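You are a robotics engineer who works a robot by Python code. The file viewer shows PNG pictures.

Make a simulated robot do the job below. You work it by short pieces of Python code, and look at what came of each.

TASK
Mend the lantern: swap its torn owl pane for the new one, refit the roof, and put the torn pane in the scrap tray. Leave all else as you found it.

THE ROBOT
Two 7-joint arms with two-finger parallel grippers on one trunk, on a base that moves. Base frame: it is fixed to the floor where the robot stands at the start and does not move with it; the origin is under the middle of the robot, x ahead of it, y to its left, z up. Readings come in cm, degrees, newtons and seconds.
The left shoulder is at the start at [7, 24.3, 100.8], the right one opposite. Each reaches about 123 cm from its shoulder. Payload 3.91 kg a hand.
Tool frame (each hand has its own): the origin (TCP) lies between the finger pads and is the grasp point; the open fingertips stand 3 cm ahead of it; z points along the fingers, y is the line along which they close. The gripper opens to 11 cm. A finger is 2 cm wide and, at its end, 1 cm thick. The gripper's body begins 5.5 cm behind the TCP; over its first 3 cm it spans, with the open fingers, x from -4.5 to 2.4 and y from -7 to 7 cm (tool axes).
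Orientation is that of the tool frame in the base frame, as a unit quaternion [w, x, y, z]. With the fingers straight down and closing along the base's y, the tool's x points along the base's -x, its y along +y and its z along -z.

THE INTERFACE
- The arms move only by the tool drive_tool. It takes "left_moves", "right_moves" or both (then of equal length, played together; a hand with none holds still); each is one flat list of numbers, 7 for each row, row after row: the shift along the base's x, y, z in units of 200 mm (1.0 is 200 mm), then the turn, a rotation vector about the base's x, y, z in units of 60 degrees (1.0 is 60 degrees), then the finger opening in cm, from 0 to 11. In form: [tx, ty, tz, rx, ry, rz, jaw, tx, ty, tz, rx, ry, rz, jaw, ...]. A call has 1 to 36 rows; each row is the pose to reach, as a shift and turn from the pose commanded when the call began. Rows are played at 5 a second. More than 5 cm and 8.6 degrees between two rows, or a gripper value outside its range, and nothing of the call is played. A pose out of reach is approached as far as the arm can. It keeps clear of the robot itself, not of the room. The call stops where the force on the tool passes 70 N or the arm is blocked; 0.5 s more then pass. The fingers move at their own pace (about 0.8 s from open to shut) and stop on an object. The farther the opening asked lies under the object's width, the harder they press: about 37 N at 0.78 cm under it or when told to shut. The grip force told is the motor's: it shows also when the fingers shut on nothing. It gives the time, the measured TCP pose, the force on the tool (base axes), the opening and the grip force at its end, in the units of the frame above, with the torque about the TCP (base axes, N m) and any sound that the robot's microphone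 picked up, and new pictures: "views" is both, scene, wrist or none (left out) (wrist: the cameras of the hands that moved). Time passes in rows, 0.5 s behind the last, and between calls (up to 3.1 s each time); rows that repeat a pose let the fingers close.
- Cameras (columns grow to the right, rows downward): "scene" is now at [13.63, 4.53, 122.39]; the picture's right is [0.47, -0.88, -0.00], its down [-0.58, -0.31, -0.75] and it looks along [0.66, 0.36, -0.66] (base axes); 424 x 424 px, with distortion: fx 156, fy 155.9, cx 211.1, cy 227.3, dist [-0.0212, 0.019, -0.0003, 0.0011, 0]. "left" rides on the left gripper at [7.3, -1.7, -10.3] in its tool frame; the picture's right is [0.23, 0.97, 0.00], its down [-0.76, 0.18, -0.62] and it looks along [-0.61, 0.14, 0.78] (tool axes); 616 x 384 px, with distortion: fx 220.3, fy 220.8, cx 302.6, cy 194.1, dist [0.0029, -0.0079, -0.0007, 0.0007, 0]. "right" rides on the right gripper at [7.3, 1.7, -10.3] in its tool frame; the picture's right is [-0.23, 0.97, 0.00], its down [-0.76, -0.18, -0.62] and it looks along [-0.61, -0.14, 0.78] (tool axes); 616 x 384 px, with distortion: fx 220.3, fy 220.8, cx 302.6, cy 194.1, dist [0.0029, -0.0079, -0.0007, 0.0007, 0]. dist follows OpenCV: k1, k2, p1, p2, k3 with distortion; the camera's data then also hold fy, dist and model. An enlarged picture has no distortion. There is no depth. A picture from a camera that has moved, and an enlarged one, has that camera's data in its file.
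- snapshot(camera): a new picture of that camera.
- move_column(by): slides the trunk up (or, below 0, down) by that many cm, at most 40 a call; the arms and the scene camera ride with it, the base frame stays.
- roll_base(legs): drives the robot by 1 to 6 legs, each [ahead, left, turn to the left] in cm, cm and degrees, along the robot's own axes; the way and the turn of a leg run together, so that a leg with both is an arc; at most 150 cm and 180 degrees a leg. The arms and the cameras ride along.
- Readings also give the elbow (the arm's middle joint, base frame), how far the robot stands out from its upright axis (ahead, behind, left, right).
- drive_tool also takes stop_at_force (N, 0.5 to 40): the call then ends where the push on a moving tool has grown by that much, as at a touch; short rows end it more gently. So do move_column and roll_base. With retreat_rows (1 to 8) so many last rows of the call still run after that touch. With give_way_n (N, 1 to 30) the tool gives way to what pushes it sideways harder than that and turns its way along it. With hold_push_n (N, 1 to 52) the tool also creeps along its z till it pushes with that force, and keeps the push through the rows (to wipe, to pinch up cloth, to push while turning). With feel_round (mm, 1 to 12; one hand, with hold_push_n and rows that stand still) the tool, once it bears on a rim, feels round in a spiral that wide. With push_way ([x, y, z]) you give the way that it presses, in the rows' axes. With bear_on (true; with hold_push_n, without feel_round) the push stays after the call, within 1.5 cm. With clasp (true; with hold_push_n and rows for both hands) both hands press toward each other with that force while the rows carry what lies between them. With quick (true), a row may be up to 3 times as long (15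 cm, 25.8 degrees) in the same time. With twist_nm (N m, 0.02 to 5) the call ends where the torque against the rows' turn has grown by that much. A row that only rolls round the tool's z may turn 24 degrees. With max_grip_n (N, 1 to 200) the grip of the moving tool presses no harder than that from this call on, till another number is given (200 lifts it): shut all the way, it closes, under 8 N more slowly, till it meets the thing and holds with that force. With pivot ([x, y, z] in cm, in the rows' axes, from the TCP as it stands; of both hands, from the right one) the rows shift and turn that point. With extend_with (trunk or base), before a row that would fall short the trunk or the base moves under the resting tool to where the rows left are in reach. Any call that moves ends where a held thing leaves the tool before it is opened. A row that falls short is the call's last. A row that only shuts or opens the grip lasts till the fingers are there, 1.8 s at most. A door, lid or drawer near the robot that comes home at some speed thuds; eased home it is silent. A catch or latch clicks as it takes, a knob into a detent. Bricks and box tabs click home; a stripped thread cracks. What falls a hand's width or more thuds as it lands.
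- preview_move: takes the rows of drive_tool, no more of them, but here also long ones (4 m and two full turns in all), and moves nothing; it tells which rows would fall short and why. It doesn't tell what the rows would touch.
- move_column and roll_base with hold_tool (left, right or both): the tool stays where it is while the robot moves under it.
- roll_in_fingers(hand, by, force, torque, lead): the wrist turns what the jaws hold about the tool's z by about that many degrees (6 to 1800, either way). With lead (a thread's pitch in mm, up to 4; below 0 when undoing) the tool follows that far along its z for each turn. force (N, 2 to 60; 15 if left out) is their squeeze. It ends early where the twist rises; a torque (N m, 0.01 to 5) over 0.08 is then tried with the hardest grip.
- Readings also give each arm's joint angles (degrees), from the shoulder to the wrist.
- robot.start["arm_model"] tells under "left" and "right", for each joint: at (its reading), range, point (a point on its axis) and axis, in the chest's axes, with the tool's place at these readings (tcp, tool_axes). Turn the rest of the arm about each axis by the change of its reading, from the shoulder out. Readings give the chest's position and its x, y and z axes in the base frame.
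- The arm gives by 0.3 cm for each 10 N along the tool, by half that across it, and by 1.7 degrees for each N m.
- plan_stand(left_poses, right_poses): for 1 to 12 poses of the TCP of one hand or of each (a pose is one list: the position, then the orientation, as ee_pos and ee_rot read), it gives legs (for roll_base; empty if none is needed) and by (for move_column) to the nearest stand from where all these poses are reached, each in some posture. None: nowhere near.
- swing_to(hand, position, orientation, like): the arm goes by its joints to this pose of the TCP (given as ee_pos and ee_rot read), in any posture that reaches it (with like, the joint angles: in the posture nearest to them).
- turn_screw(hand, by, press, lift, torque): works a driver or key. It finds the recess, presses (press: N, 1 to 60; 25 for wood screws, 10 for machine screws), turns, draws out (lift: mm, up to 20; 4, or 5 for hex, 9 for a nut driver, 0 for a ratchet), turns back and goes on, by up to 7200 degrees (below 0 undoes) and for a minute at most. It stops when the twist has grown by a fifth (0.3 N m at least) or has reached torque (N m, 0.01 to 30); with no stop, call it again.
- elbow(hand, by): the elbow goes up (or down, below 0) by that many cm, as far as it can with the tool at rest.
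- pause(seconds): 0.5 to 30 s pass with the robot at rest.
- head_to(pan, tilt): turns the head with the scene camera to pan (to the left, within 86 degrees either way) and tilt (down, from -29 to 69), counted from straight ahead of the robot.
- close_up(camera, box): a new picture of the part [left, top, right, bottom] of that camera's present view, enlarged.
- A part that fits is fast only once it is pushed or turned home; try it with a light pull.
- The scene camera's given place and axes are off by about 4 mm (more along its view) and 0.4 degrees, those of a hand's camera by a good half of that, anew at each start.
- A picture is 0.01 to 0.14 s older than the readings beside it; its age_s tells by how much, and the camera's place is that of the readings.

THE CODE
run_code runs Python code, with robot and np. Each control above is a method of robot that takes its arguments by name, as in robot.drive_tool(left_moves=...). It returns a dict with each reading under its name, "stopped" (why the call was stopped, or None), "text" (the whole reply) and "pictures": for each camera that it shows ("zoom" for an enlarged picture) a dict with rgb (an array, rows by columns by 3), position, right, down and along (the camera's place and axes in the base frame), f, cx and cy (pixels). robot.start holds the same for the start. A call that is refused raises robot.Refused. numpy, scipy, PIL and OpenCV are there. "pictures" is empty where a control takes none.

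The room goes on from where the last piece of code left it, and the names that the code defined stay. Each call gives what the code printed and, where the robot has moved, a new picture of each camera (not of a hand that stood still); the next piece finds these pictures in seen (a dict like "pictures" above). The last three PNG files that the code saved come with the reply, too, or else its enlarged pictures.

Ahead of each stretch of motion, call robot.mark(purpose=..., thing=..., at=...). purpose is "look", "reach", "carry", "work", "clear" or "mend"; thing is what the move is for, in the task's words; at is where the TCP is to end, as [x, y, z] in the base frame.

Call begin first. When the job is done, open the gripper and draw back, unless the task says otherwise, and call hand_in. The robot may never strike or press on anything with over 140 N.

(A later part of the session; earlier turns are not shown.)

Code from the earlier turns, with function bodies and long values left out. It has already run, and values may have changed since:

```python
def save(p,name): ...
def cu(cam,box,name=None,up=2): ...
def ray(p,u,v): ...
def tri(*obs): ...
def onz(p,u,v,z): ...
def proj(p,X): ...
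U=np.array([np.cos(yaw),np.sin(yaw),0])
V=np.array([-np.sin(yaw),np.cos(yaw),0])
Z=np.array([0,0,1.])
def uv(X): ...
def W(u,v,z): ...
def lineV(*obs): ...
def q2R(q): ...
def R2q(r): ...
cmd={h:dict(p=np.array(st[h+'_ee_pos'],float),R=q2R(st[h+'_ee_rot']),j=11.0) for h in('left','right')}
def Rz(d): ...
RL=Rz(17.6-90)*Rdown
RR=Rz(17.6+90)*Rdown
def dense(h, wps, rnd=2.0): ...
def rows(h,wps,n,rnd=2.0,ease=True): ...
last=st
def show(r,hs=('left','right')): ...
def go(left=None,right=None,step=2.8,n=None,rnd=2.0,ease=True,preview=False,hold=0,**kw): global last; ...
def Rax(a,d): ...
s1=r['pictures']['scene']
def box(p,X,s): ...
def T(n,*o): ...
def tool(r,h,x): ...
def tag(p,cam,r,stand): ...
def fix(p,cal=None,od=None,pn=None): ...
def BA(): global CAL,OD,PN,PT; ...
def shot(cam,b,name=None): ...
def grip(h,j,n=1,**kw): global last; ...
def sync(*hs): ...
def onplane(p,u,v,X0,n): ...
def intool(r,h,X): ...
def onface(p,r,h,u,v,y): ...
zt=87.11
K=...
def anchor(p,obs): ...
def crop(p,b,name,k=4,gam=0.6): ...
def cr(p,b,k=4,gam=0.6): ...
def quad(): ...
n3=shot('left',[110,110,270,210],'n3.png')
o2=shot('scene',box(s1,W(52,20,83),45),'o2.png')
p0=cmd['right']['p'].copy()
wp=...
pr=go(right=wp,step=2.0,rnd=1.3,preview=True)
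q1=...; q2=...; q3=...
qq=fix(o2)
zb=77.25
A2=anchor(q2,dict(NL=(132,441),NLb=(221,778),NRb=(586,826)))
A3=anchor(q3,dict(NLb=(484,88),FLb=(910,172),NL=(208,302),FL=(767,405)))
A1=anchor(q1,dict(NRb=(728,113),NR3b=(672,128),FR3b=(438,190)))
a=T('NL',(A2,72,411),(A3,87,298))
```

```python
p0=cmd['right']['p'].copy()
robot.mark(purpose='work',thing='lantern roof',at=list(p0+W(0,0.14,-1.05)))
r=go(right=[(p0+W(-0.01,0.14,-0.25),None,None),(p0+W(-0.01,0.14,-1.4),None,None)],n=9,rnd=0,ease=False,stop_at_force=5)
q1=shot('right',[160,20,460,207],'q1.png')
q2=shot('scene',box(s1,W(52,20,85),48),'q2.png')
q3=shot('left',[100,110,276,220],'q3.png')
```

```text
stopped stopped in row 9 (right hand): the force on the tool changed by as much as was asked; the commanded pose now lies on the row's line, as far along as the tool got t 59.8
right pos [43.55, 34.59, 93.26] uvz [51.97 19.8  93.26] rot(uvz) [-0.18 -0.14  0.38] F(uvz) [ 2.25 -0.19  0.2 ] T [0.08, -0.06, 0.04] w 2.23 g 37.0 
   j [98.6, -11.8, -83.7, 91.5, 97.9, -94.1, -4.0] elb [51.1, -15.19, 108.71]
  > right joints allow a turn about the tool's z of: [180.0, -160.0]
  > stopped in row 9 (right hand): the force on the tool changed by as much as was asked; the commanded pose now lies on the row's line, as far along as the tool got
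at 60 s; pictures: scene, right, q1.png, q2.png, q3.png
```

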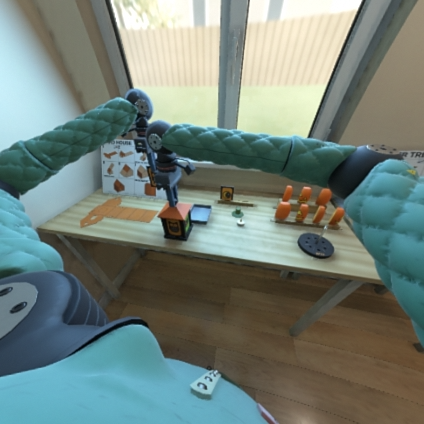

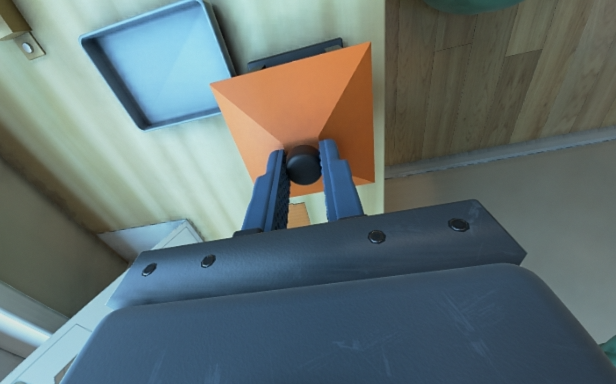

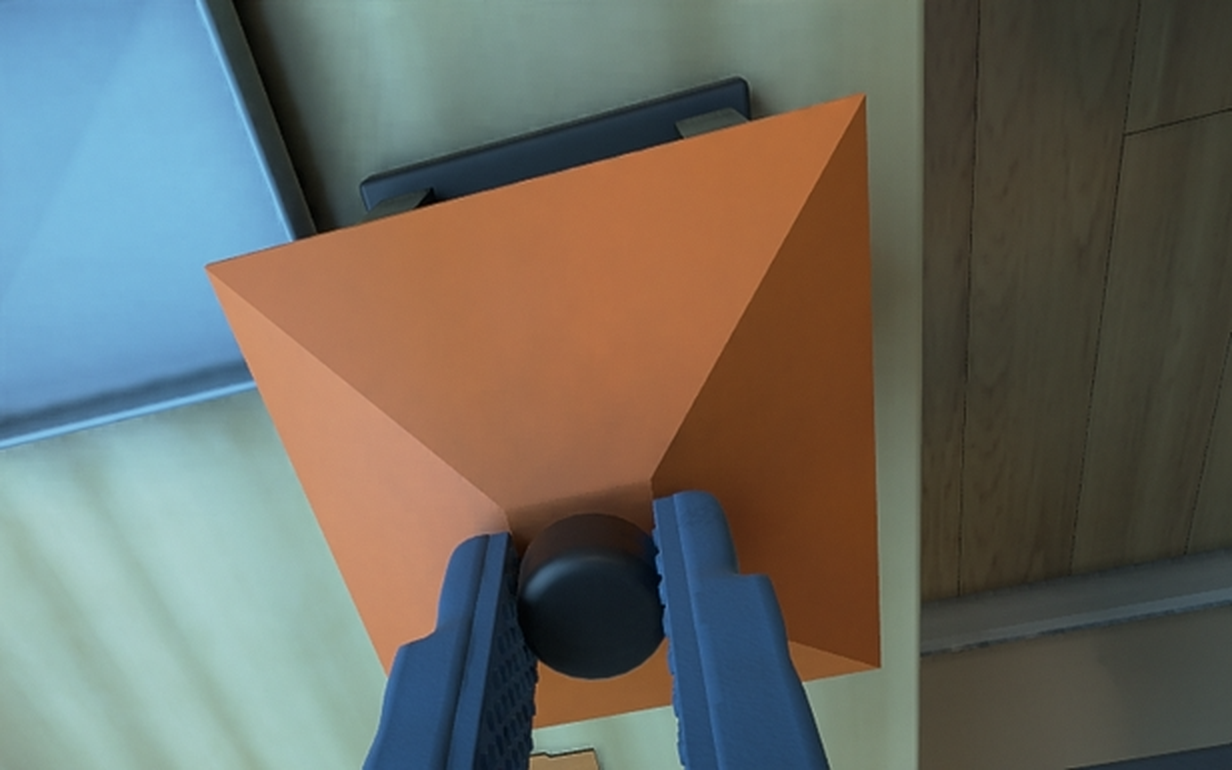

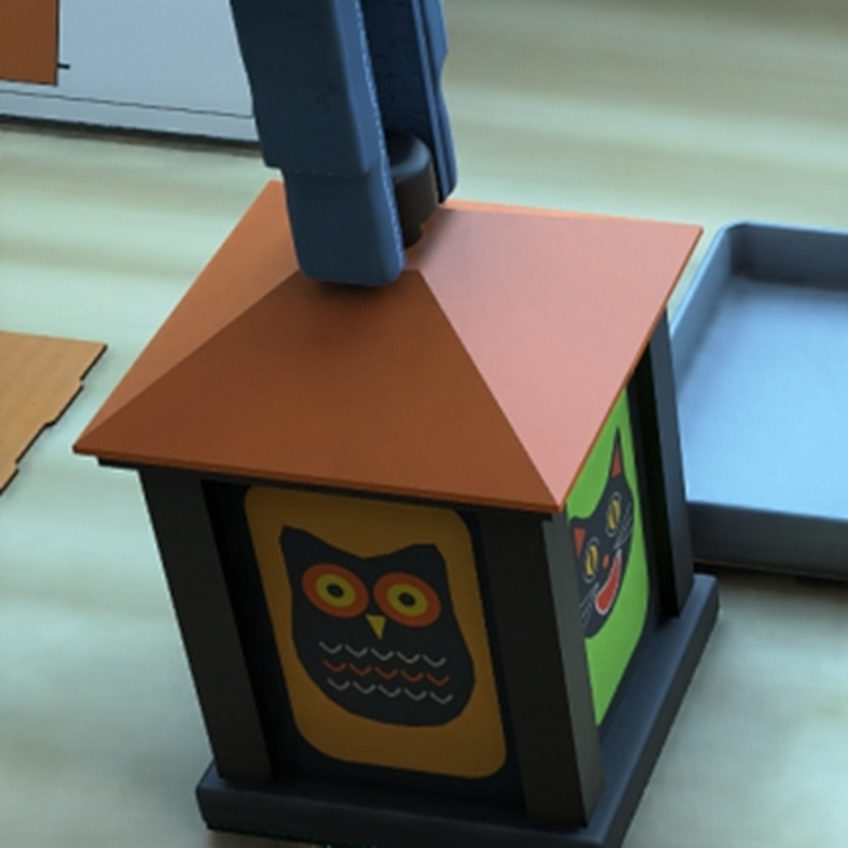

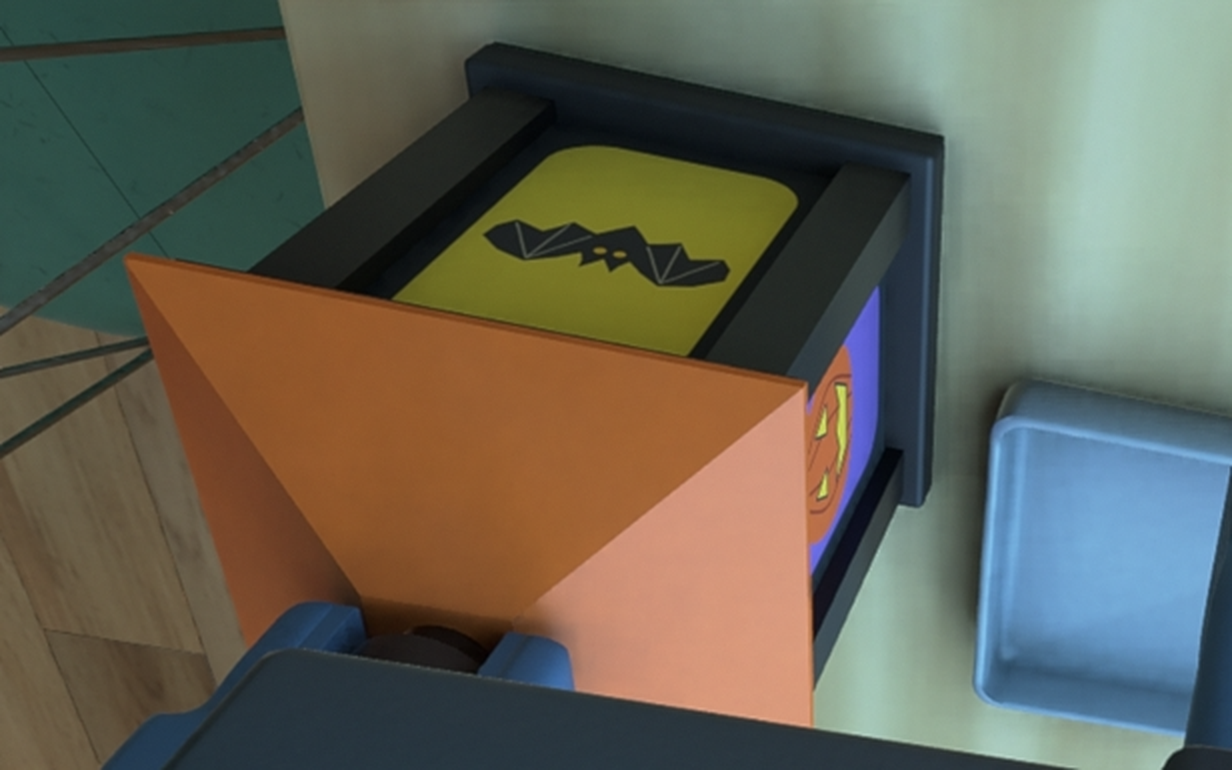

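```python
A2=anchor(q2,dict(NLb=(221,778),NRb=(586,826)));A3=anchor(q3,dict(NLb=(484,88),FLb=(910,173)))
T('NL',(A2,74,448),(A3,124,262))
r=go(right=[(cmd['right']['p']-0.9*Z,None,None)],n=8,ease=False,stop_at_force=18)
q1=shot('right',[160,20,460,207],'q1.png')
q2=shot('scene',box(s1,W(52,20,85),48),'q2.png')
q3=shot('left',[100,110,276,220],'q3.png')
```

```text
scene shift [ 0.4 -1.5] res [[0.9, 1.2], [-0.9, -1.2]]
left shift [-4.5 -3.1] res [[-2.5, 1.5], [2.5, -1.5]]
NL [46.5  25.11 87.43] [0.03, 0.03]
stopped stopped in row 8 (right hand): the force on the tool changed by as much as was asked; the commanded pose now lies on the row's line, as far along as the tool got t 62.1
right pos [43.42, 34.68, 93.08] uvz [51.87 19.93 93.08] rot(uvz) [-0.32  0.05  0.38] F(uvz) [-1.4  -1.44 -1.6 ] T [0.0, 0.02, -0.01] w 2.23 g 37.1 
   j [98.4, -11.9, -83.7, 91.2, 97.8, -94.3, -4.1] elb [51.05, -15.14, 108.63]
  > right joints allow a turn about the tool's z of: [180.0, -160.0]
  > heard: snap
  > stopped in row 8 (right hand): the force on the tool changed by as much as was asked; the commanded pose now lies on the row's line, as far along as the tool got
at 62 s; pictures: scene, q1.png, q2.png, q3.png
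```

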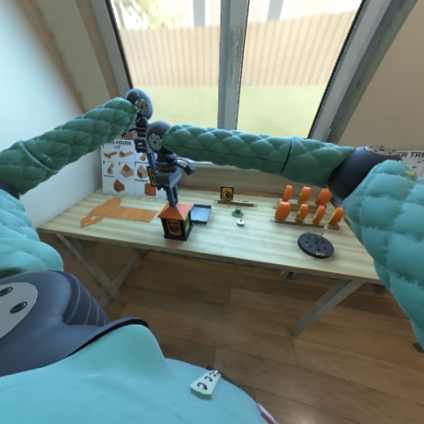

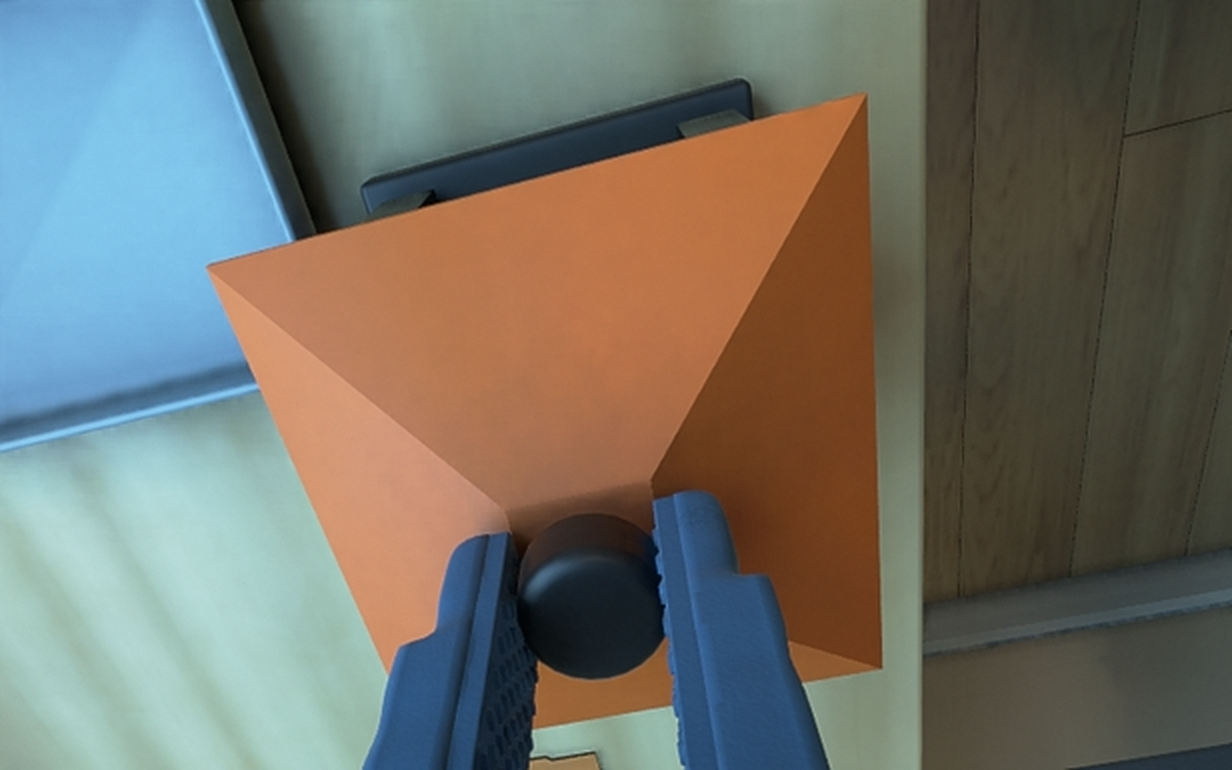

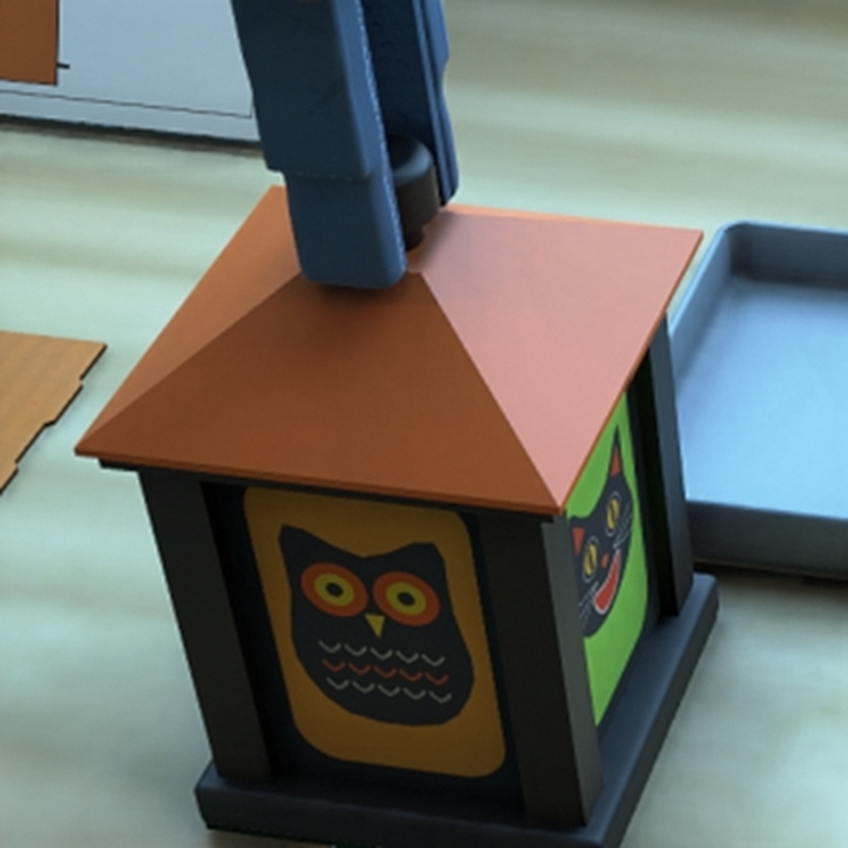

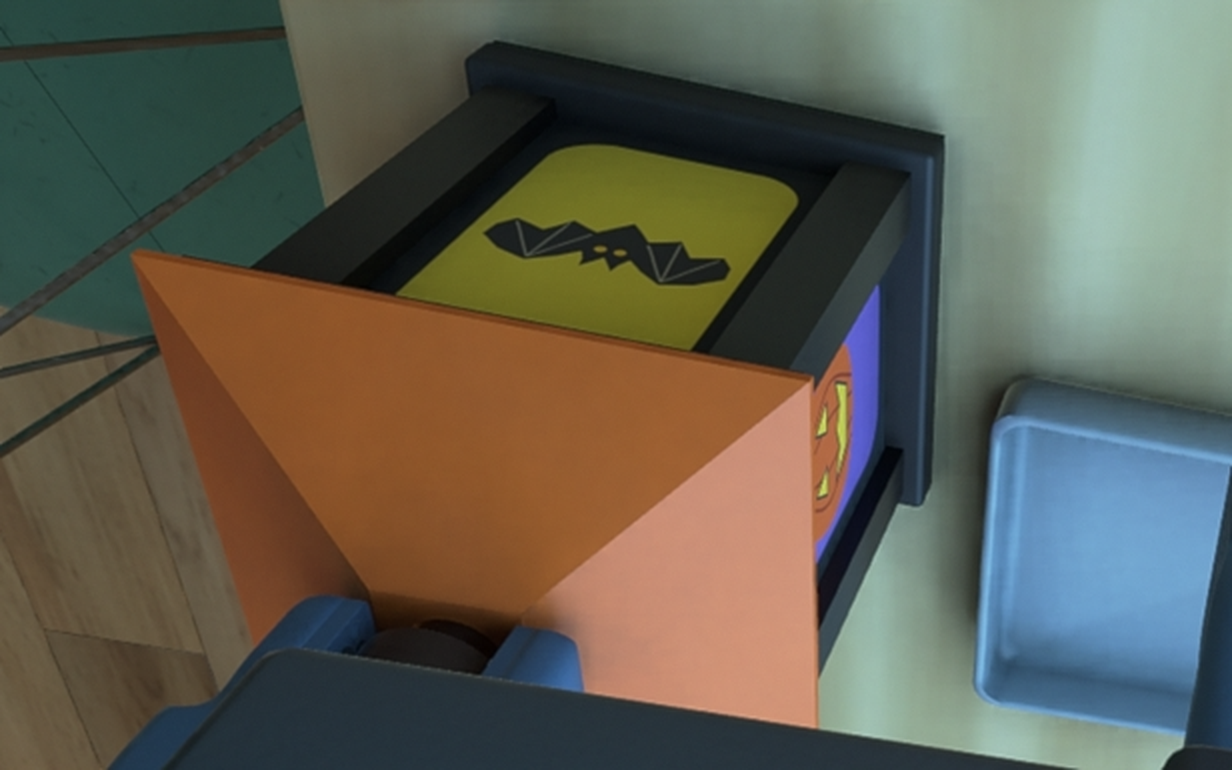

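```python
A2=anchor(q2,dict(NLb=(220,778),NRb=(585,826)));A3=anchor(q3,dict(NLb=(484,88),FLb=(910,172)))
T('NL',(A2,75,451),(A3,132,258))
r=go(right=[(cmd['right']['p']+0.04*Z,None,None)],n=2,hold=3,ease=False)
print([l for l in r['text'].splitlines() if 'force' in l])
```

```text
scene shift [-0.3 -0.8] res [[0.8, 1.2], [-0.8, -1.2]]
left shift [-5.2 -2.6] res [[-2.5, 2.0], [2.5, -2.0]]
NL [46.54 25.11 87.32] [0.02, 0.02]
stopped None t 63.2
right pos [43.42, 34.68, 93.08] uvz [51.87 19.93 93.08] rot(uvz) [-0.32  0.05  0.38] F(uvz) [ 2.74 -1.6  -1.4 ] T [0.0, 0.01, 0.04] w 2.23 g 36.9 
   j [98.4, -11.9, -83.7, 91.3, 97.8, -94.3, -4.0] elb [51.05, -15.14, 108.63]
  > right joints allow a turn about the tool's z of: [180.0, -160.0]
['left_wrist_force: [0.0, 0.8, -1.2]', 'left_mean force: [0.06, 0.09, -0.24]', 'left_grasp_force: 22.0', 'right_wrist_force: [3.1, -0.7, -1.4]', 'right_mean force: [2.61, -0.17, -1.33]', 'right_grasp_force: 36.9']
at 63 s; pictures: scene
```

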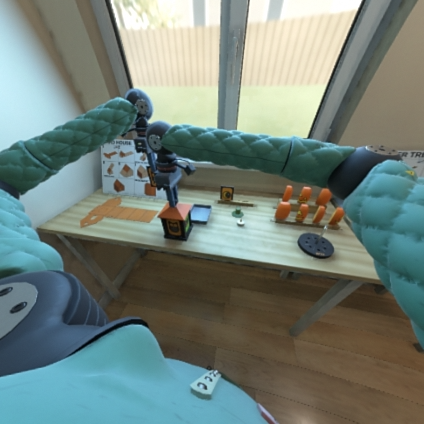

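```python
t1=shot('right',[50,0,274,140],'t1.png')
t2=shot('left',[230,60,390,160],'t2.png')
print(uv(last['left_ee_pos']),last['left_ee_rot'])
```

```text
[65.98 33.12 99.72] [0.0, 0.59, 0.807, 0.0]
at 63 s; pictures: t1.png, t2.png
```

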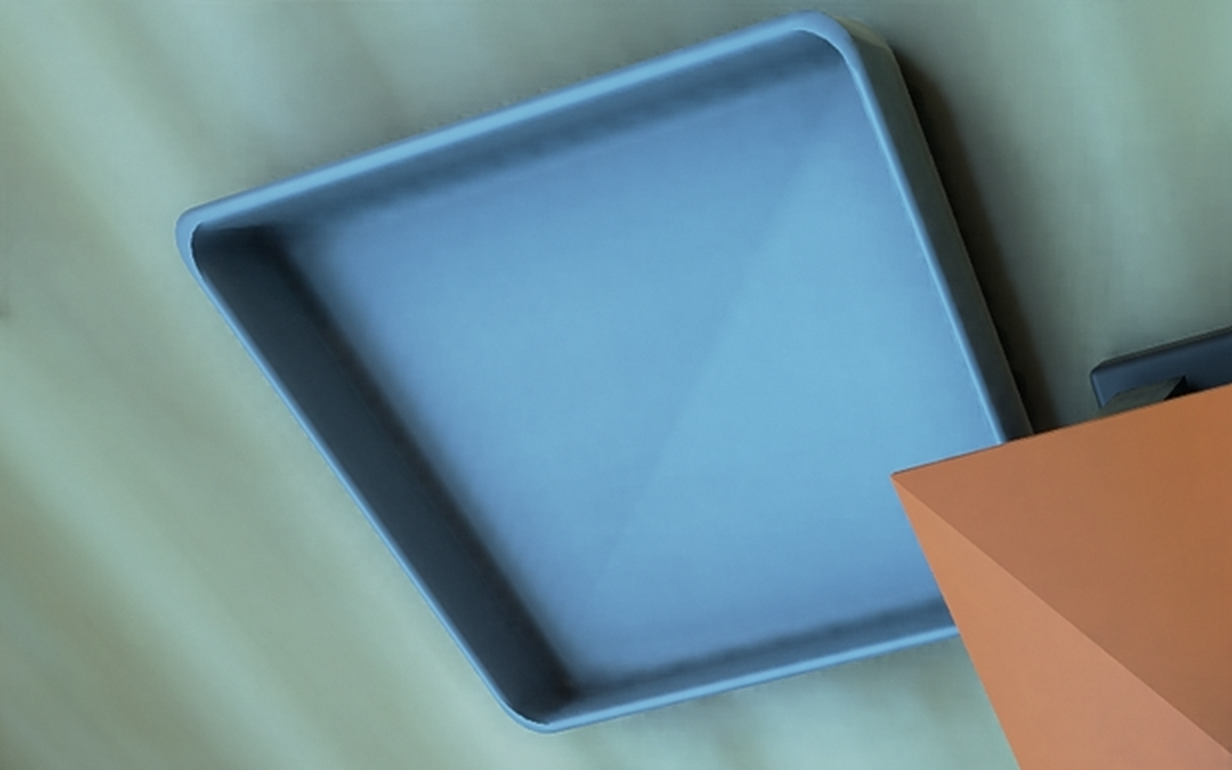

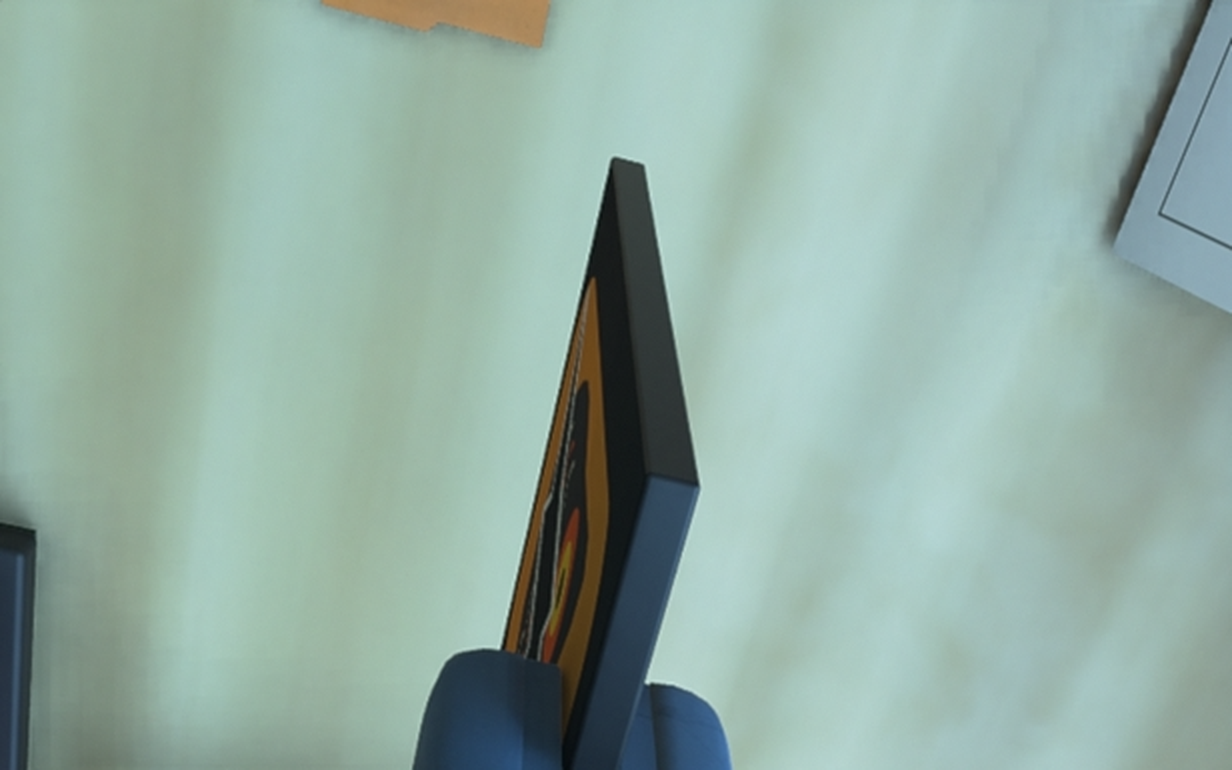

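```python
q=fix(t1);print([uv(onz(q,u,v,77.85)) for u,v in[(300,193),(700,62),(880,130),(990,420),(250,335),(470,650),(620,708),(900,641)]])
def lay(ub,vb,zb_,th):
    Rt=Rax(V,th)*RL
    return W(ub,vb,zb_)-Rt.apply([0.1,0,11.05]),Rt
robot.mark(purpose='clear',thing='lantern roof',at=list(W(48,-8,99)))
r=grip('right',4.0)
sync('left','right')
wl=[(cmd['left']['p']-1.0*V,None,None),(*lay(61.5,14.2,81.5,38),None),(*lay(59.9,14.1,77.3,40),None)]
wr=[(cmd['right']['p']+4.5*Z,None,5),(W(48,-8,99),RR,8)]
pr=go(left=wl,right=wr,step=2.0,rnd=2,preview=True)
```

```text
[array([69.29,  9.01, 77.85]), array([61.36,  9.03, 77.85]), array([58.85, 10.52, 77.85]), array([58.91, 15.06, 77.85]), array([71.9 , 10.62, 77.85]), array([72.  , 16.68, 77.85]), array([69.59, 18.58, 77.85]), array([62.67, 18.62, 77.85])]
stopped None t 63.8
right pos [43.3, 34.74, 93.12] uvz [51.78 20.02 93.12] rot(uvz) [-0.41 -0.02  0.38] F(uvz) [0.47 0.17 0.8 ] T [0.02, -0.02, 0.03] w 4.03 g 0.0 
   j [98.5, -11.9, -83.7, 91.3, 97.9, -94.3, -4.0] elb [50.71, -15.04, 108.59]
  > right joints allow a turn about the tool's z of: [180.0, -160.0]
17 rows: every row is in reach
at 64 s; pictures: scene, right
```

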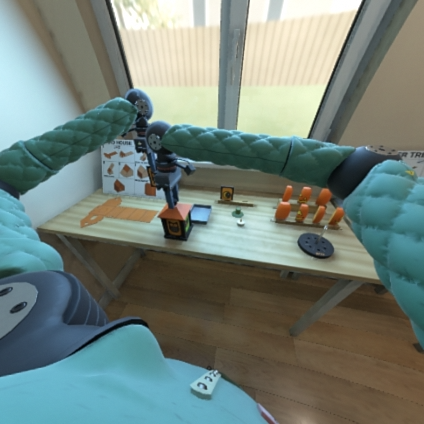

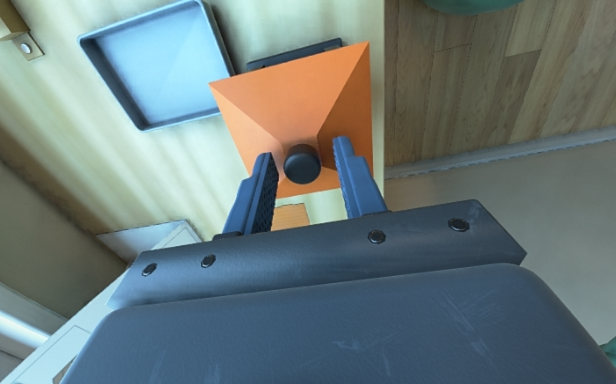

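```python
robot.mark(purpose='carry',thing='torn owl pane',at=list(lay(59.9,13.95,76.2,40)[0]))
wl=[(cmd['left']['p']-1.0*V,None,None),(*lay(61.5,14.05,81.5,38),None),(*lay(59.9,13.95,77.3,40),None)]
r=go(left=wl,right=wr,step=2.0,rnd=2)
u1=shot('left',[160,20,460,207],'u1.png')
u2=shot('scene',box(s1,W(68,14,84),70),'u2.png')
```

```text
stopped None t 67.5
left pos [59.85, 33.47, 85.86] uvz [67.17 13.81 85.86] rot(uvz) [-0.21 39.7   0.05] F(uvz) [ 0.44  0.07 -0.5 ] T [-0.01, 0.04, 0.0] w 0.3 g 22.9 
   j [91.9, 61.4, -91.3, 98.9, 124.7, -111.2, -28.2] elb [28.69, 64.26, 101.46]
right pos [48.26, 6.86, 99.15] uvz [48.08 -8.05 99.15] rot(uvz) [ 0.23 -0.12 -0.03] F(uvz) [-1.03 -0.93 -0.2 ] T [-0.03, -0.05, -0.01] w 7.82 g 0.1 
   j [98.7, 17.4, -77.4, 114.4, 103.3, -99.8, -8.5] elb [51.45, -42.45, 109.13]
  > left joints allow a turn about the tool's z of: [140.0, -210.0]
  > right joints allow a turn about the tool's z of: [220.0, -160.0]
at 68 s; pictures: scene, right, left, u1.png, u2.png
```

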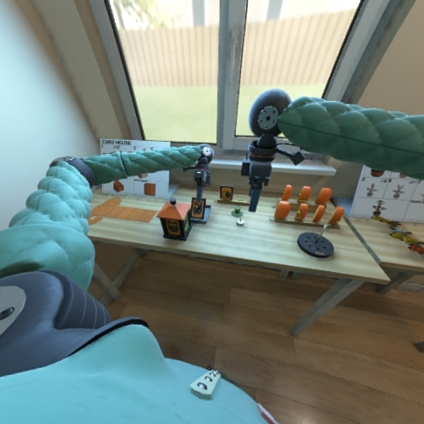

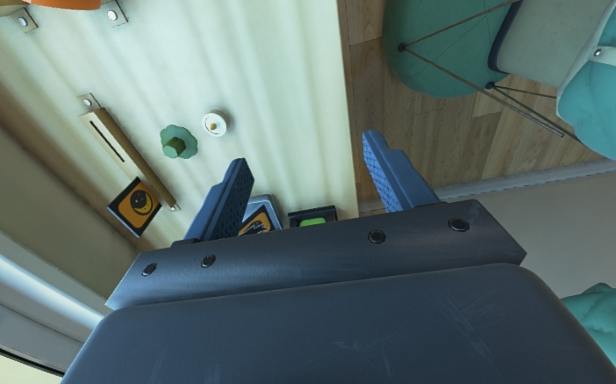

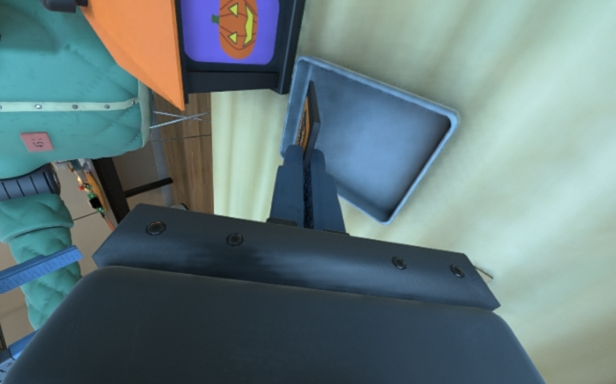

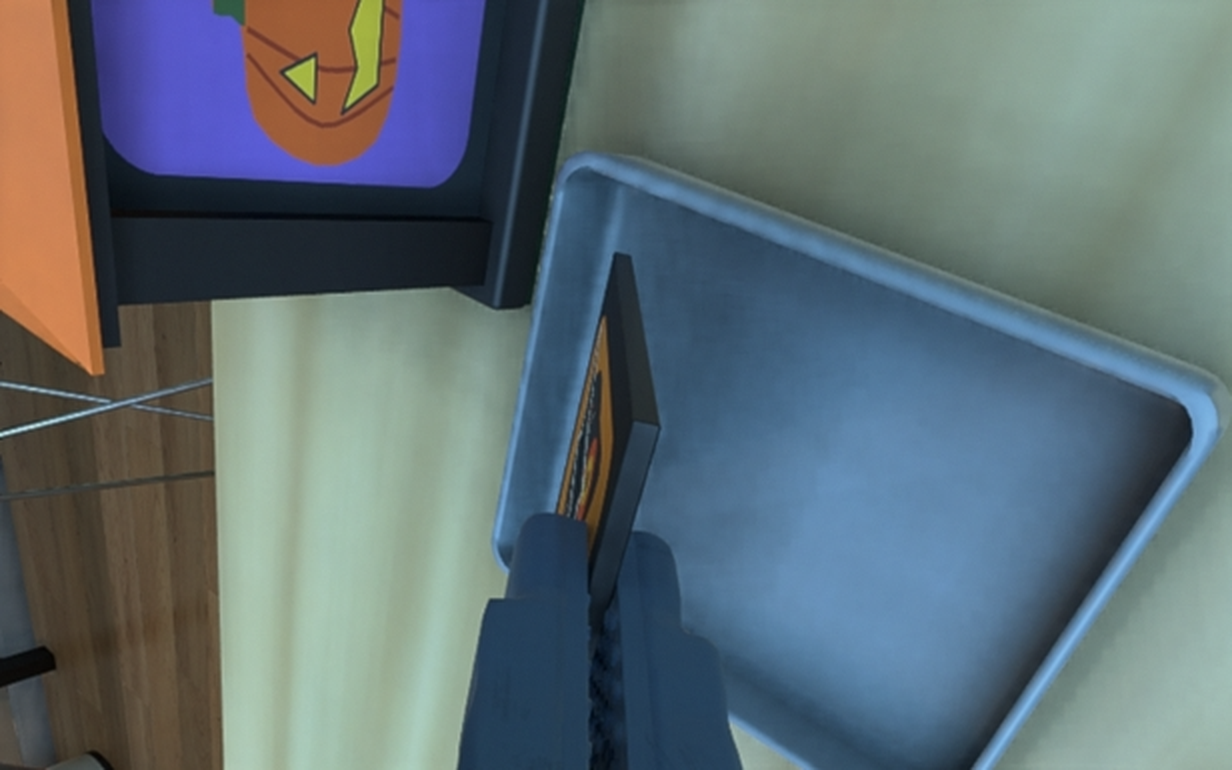

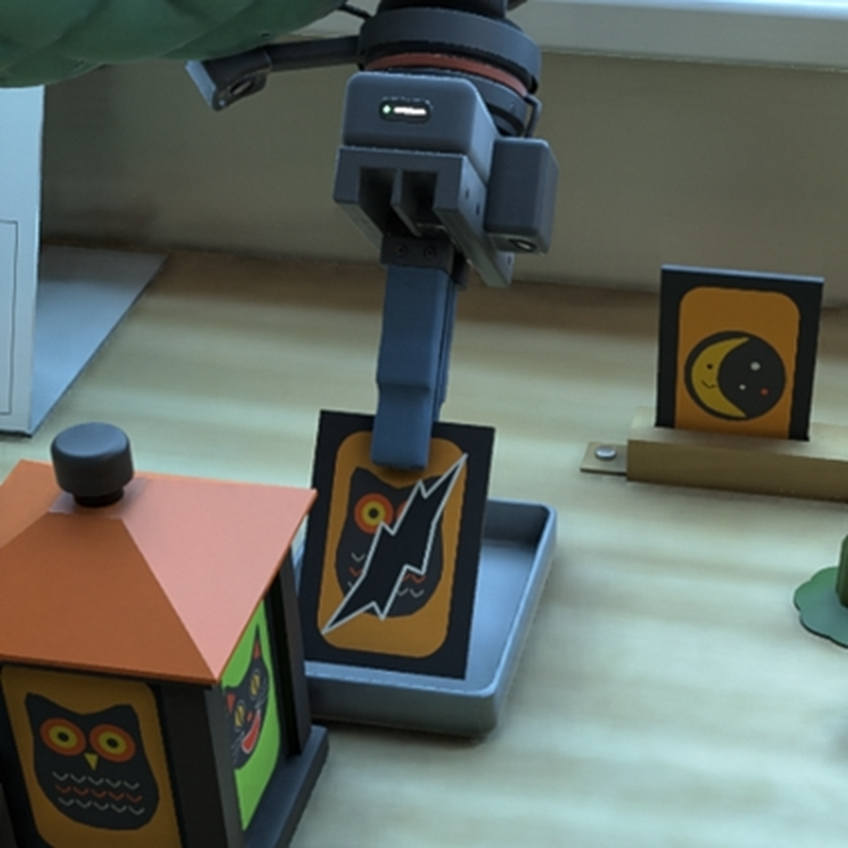

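```python
r=go(left=[(cmd['left']['p']+W(-0.3,0,-0.6),None,None),(cmd['left']['p']+W(-0.3,0,-1.45),None,None)],n=8,ease=False,rnd=0.3,stop_at_force=2.5)
B=tool(last,'left',[0.1,0,11.05]);print('edge',uv(B))
```

```text
stopped stopped in row 8 (left hand): the force on the tool changed by as much as was asked; the commanded pose now lies on the row's line, as far along as the tool got t 69.7
left pos [59.47, 33.52, 84.78] uvz [66.82 13.97 84.78] rot(uvz) [-0.21 39.7   0.05] F(uvz) [ 0.79 -0.15  0.2 ] T [-0.03, -0.01, 0.01] w 0.3 g 22.8 
   j [91.0, 61.7, -91.3, 99.4, 124.1, -110.5, -28.5] elb [28.37, 64.57, 100.57]
  > left joints allow a turn about the tool's z of: [140.0, -210.0]
  > stopped in row 8 (left hand): the force on the tool changed by as much as was asked; the commanded pose now lies on the row's line, as far along as the tool got
edge [59.76 14.03 76.28]
at 70 s; pictures: scene, left
```

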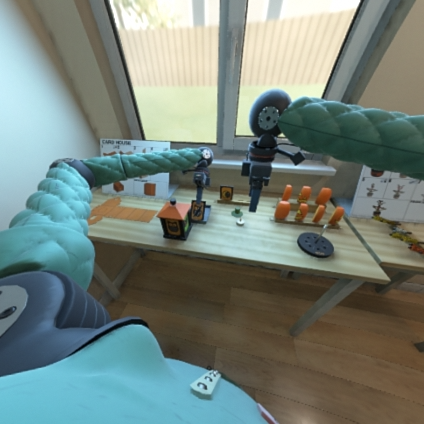

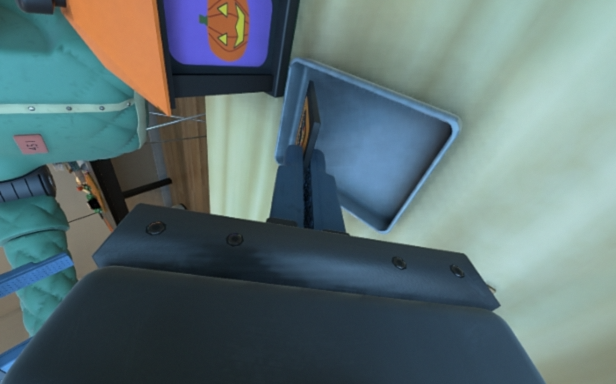

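```python
p0=cmd['left']['p'].copy()
r=go(left=[(p0,None,3.0),(p0+W(-0.2,0,-1.15),None,10.0)],n=10,rnd=0.3,stop_at_force=8)
u1=shot('left',[200,20,500,207],'u1.png')
u2=shot('scene',box(s1,W(66,14,81),55),'u2.png')
```

```text
stopped None t 72.6
left pos [59.34, 33.28, 83.48] uvz [66.63 13.78 83.48] rot(uvz) [-0.07 40.12  0.07] F(uvz) [0.78 0.8  0.6 ] T [-0.01, 0.02, 0.01] w 9.97 g 0.1 
   j [90.0, 61.6, -91.3, 99.4, 123.7, -110.0, -28.7] elb [28.37, 64.4, 100.29]
  > left joints allow a turn about the tool's z of: [140.0, -210.0]
at 73 s; pictures: scene, left, u1.png, u2.png
```

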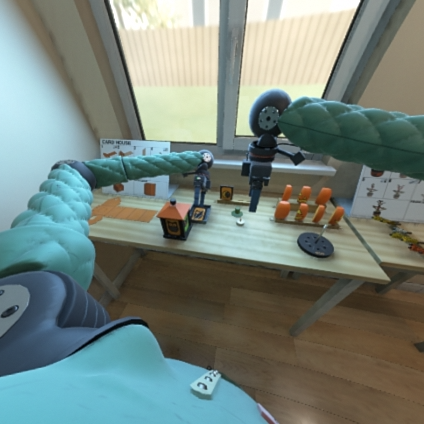

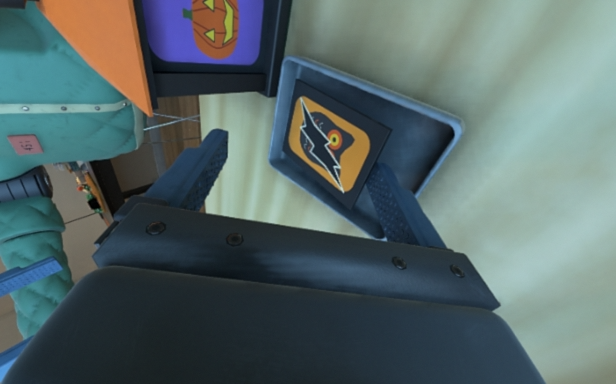

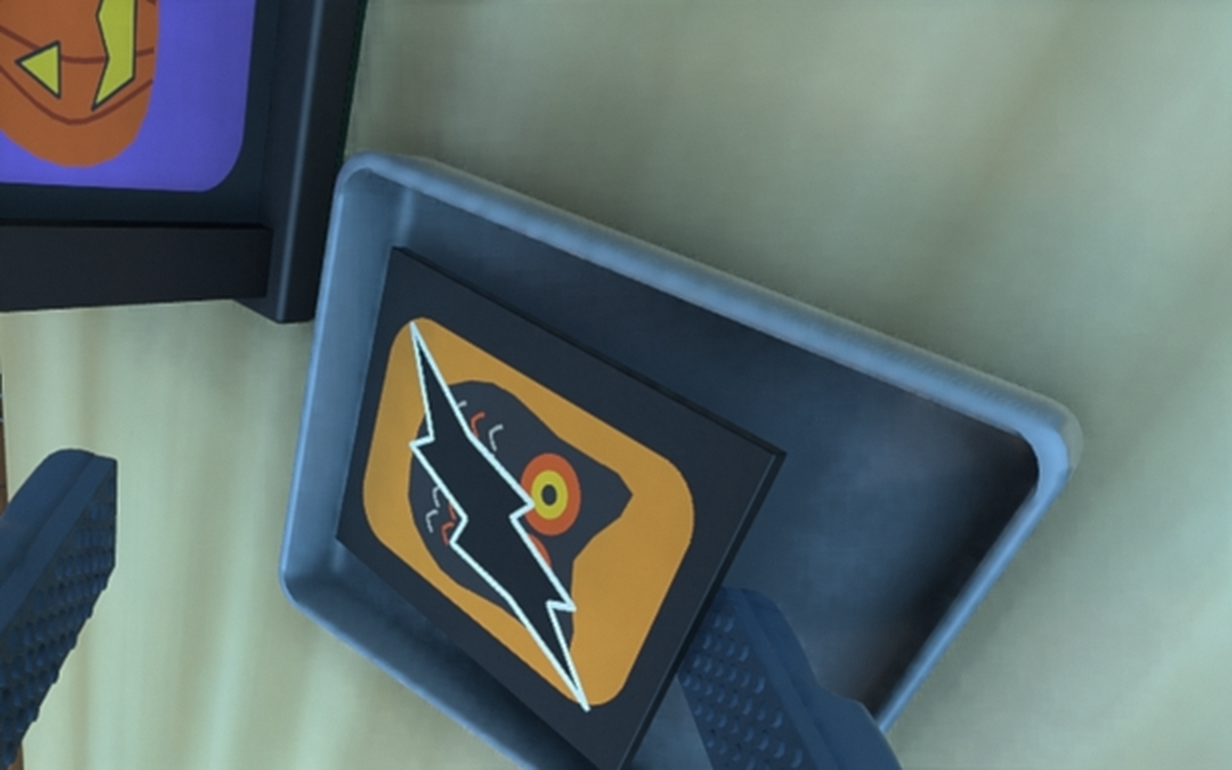

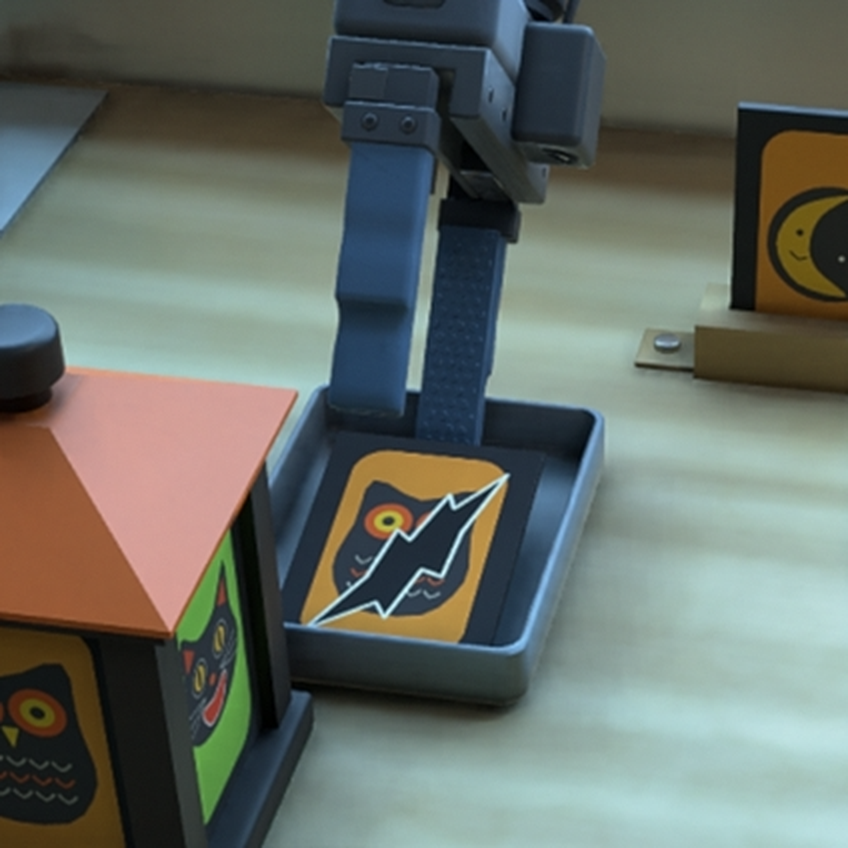

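```python
p0=cmd['left']['p'].copy()
robot.mark(purpose='clear',thing='torn owl pane',at=list(W(67,27,101)))
r=go(left=[(p0+W(1.5,0,1.4),None,None)],n=4,ease=False,stop_at_force=8)
if r['stopped'] is None:
    wp=[(cmd['left']['p']+W(0.5,0,4),None,None),(W(67,27,101),RL,None)]
    pr=go(left=wp,step=2.3,preview=True)
    r=go(left=wp,step=2.3)
v1=shot('left',[60,60,400,272],'v1.png')
v2=shot('scene',box(s1,W(57,17,82),62),'v2.png')
v3=shot('scene',[70,130,350,330],'v3.png')
```

```text
stopped None t 73.8
left pos [60.71, 33.82, 85.04] uvz [68.09 13.88 85.04] rot(uvz) [ 3.000e-02  4.016e+01 -2.000e-02] F(uvz) [-0.17  0.47 -0.5 ] T [-0.01, 0.0, -0.01] w 9.97 g 0.0 
   j [90.7, 60.6, -90.6, 97.2, 124.1, -111.7, -29.1] elb [29.29, 63.91, 100.64]
  > left joints allow a turn about the tool's z of: [140.0, -210.0]
11 rows: every row is in reach
stopped None t 76.4
left pos [55.68, 45.7, 100.79] uvz [ 66.89  26.72 100.79] rot(uvz) [0.25 0.04 0.06] F(uvz) [1.13 0.59 0.6 ] T [-0.04, 0.0, 0.01] w 9.97 g 0.0 
   j [103.4, 76.9, -82.3, 111.5, 100.2, -108.1, -35.9] elb [14.71, 70.32, 104.63]
  > left joints allow a turn about the tool's z of: [130.0, -210.0]
at 76 s; pictures: scene, left, v1.png, v2.png, v3.png
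```

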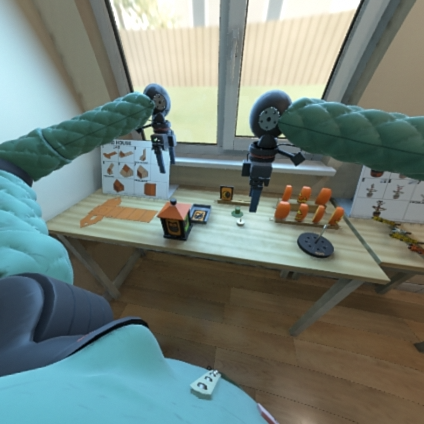

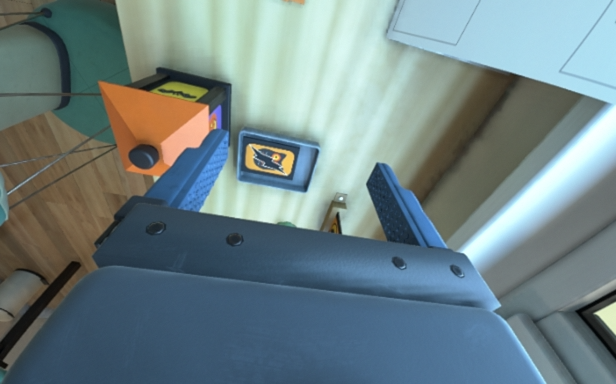

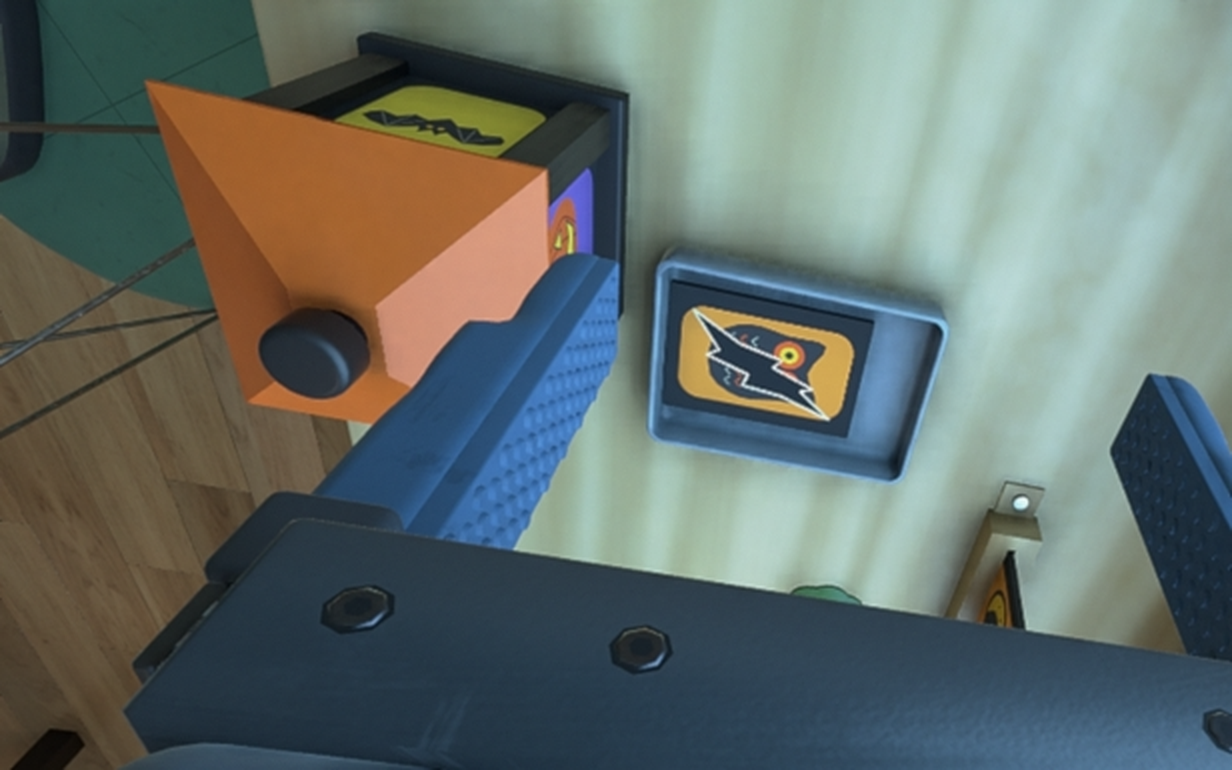

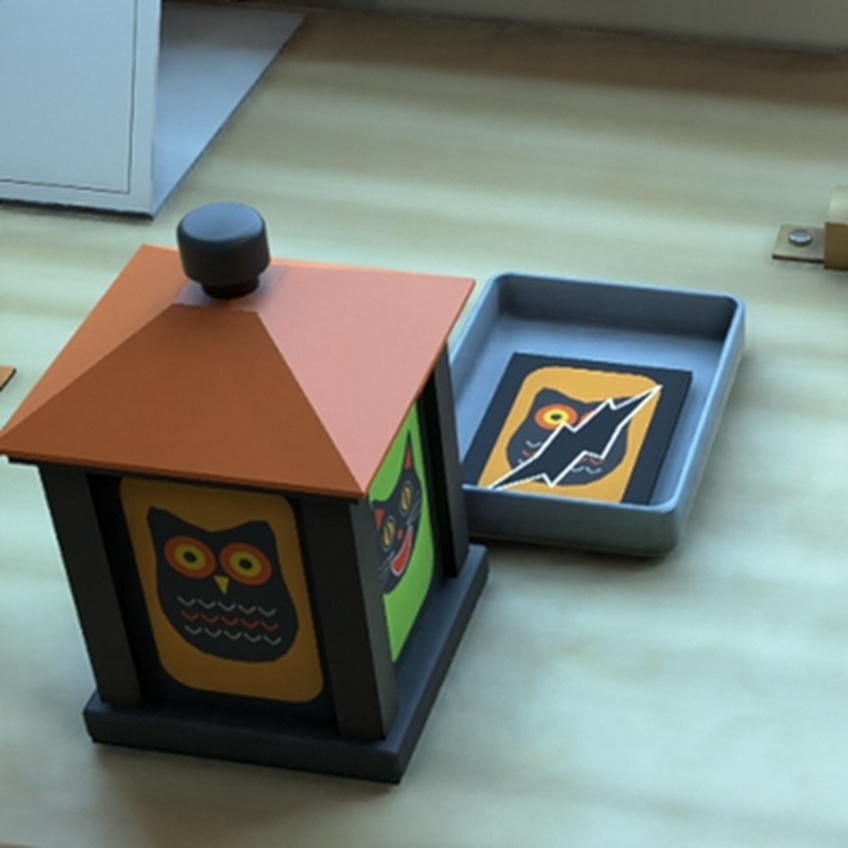

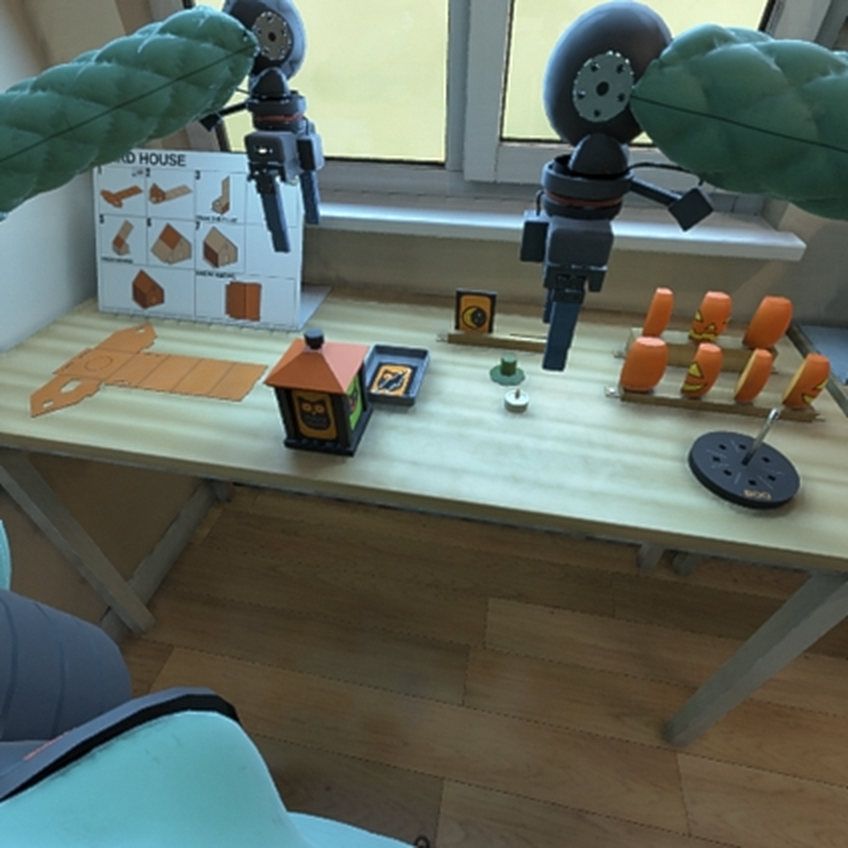

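Request:
hand_in()

```text
Handed in.
```

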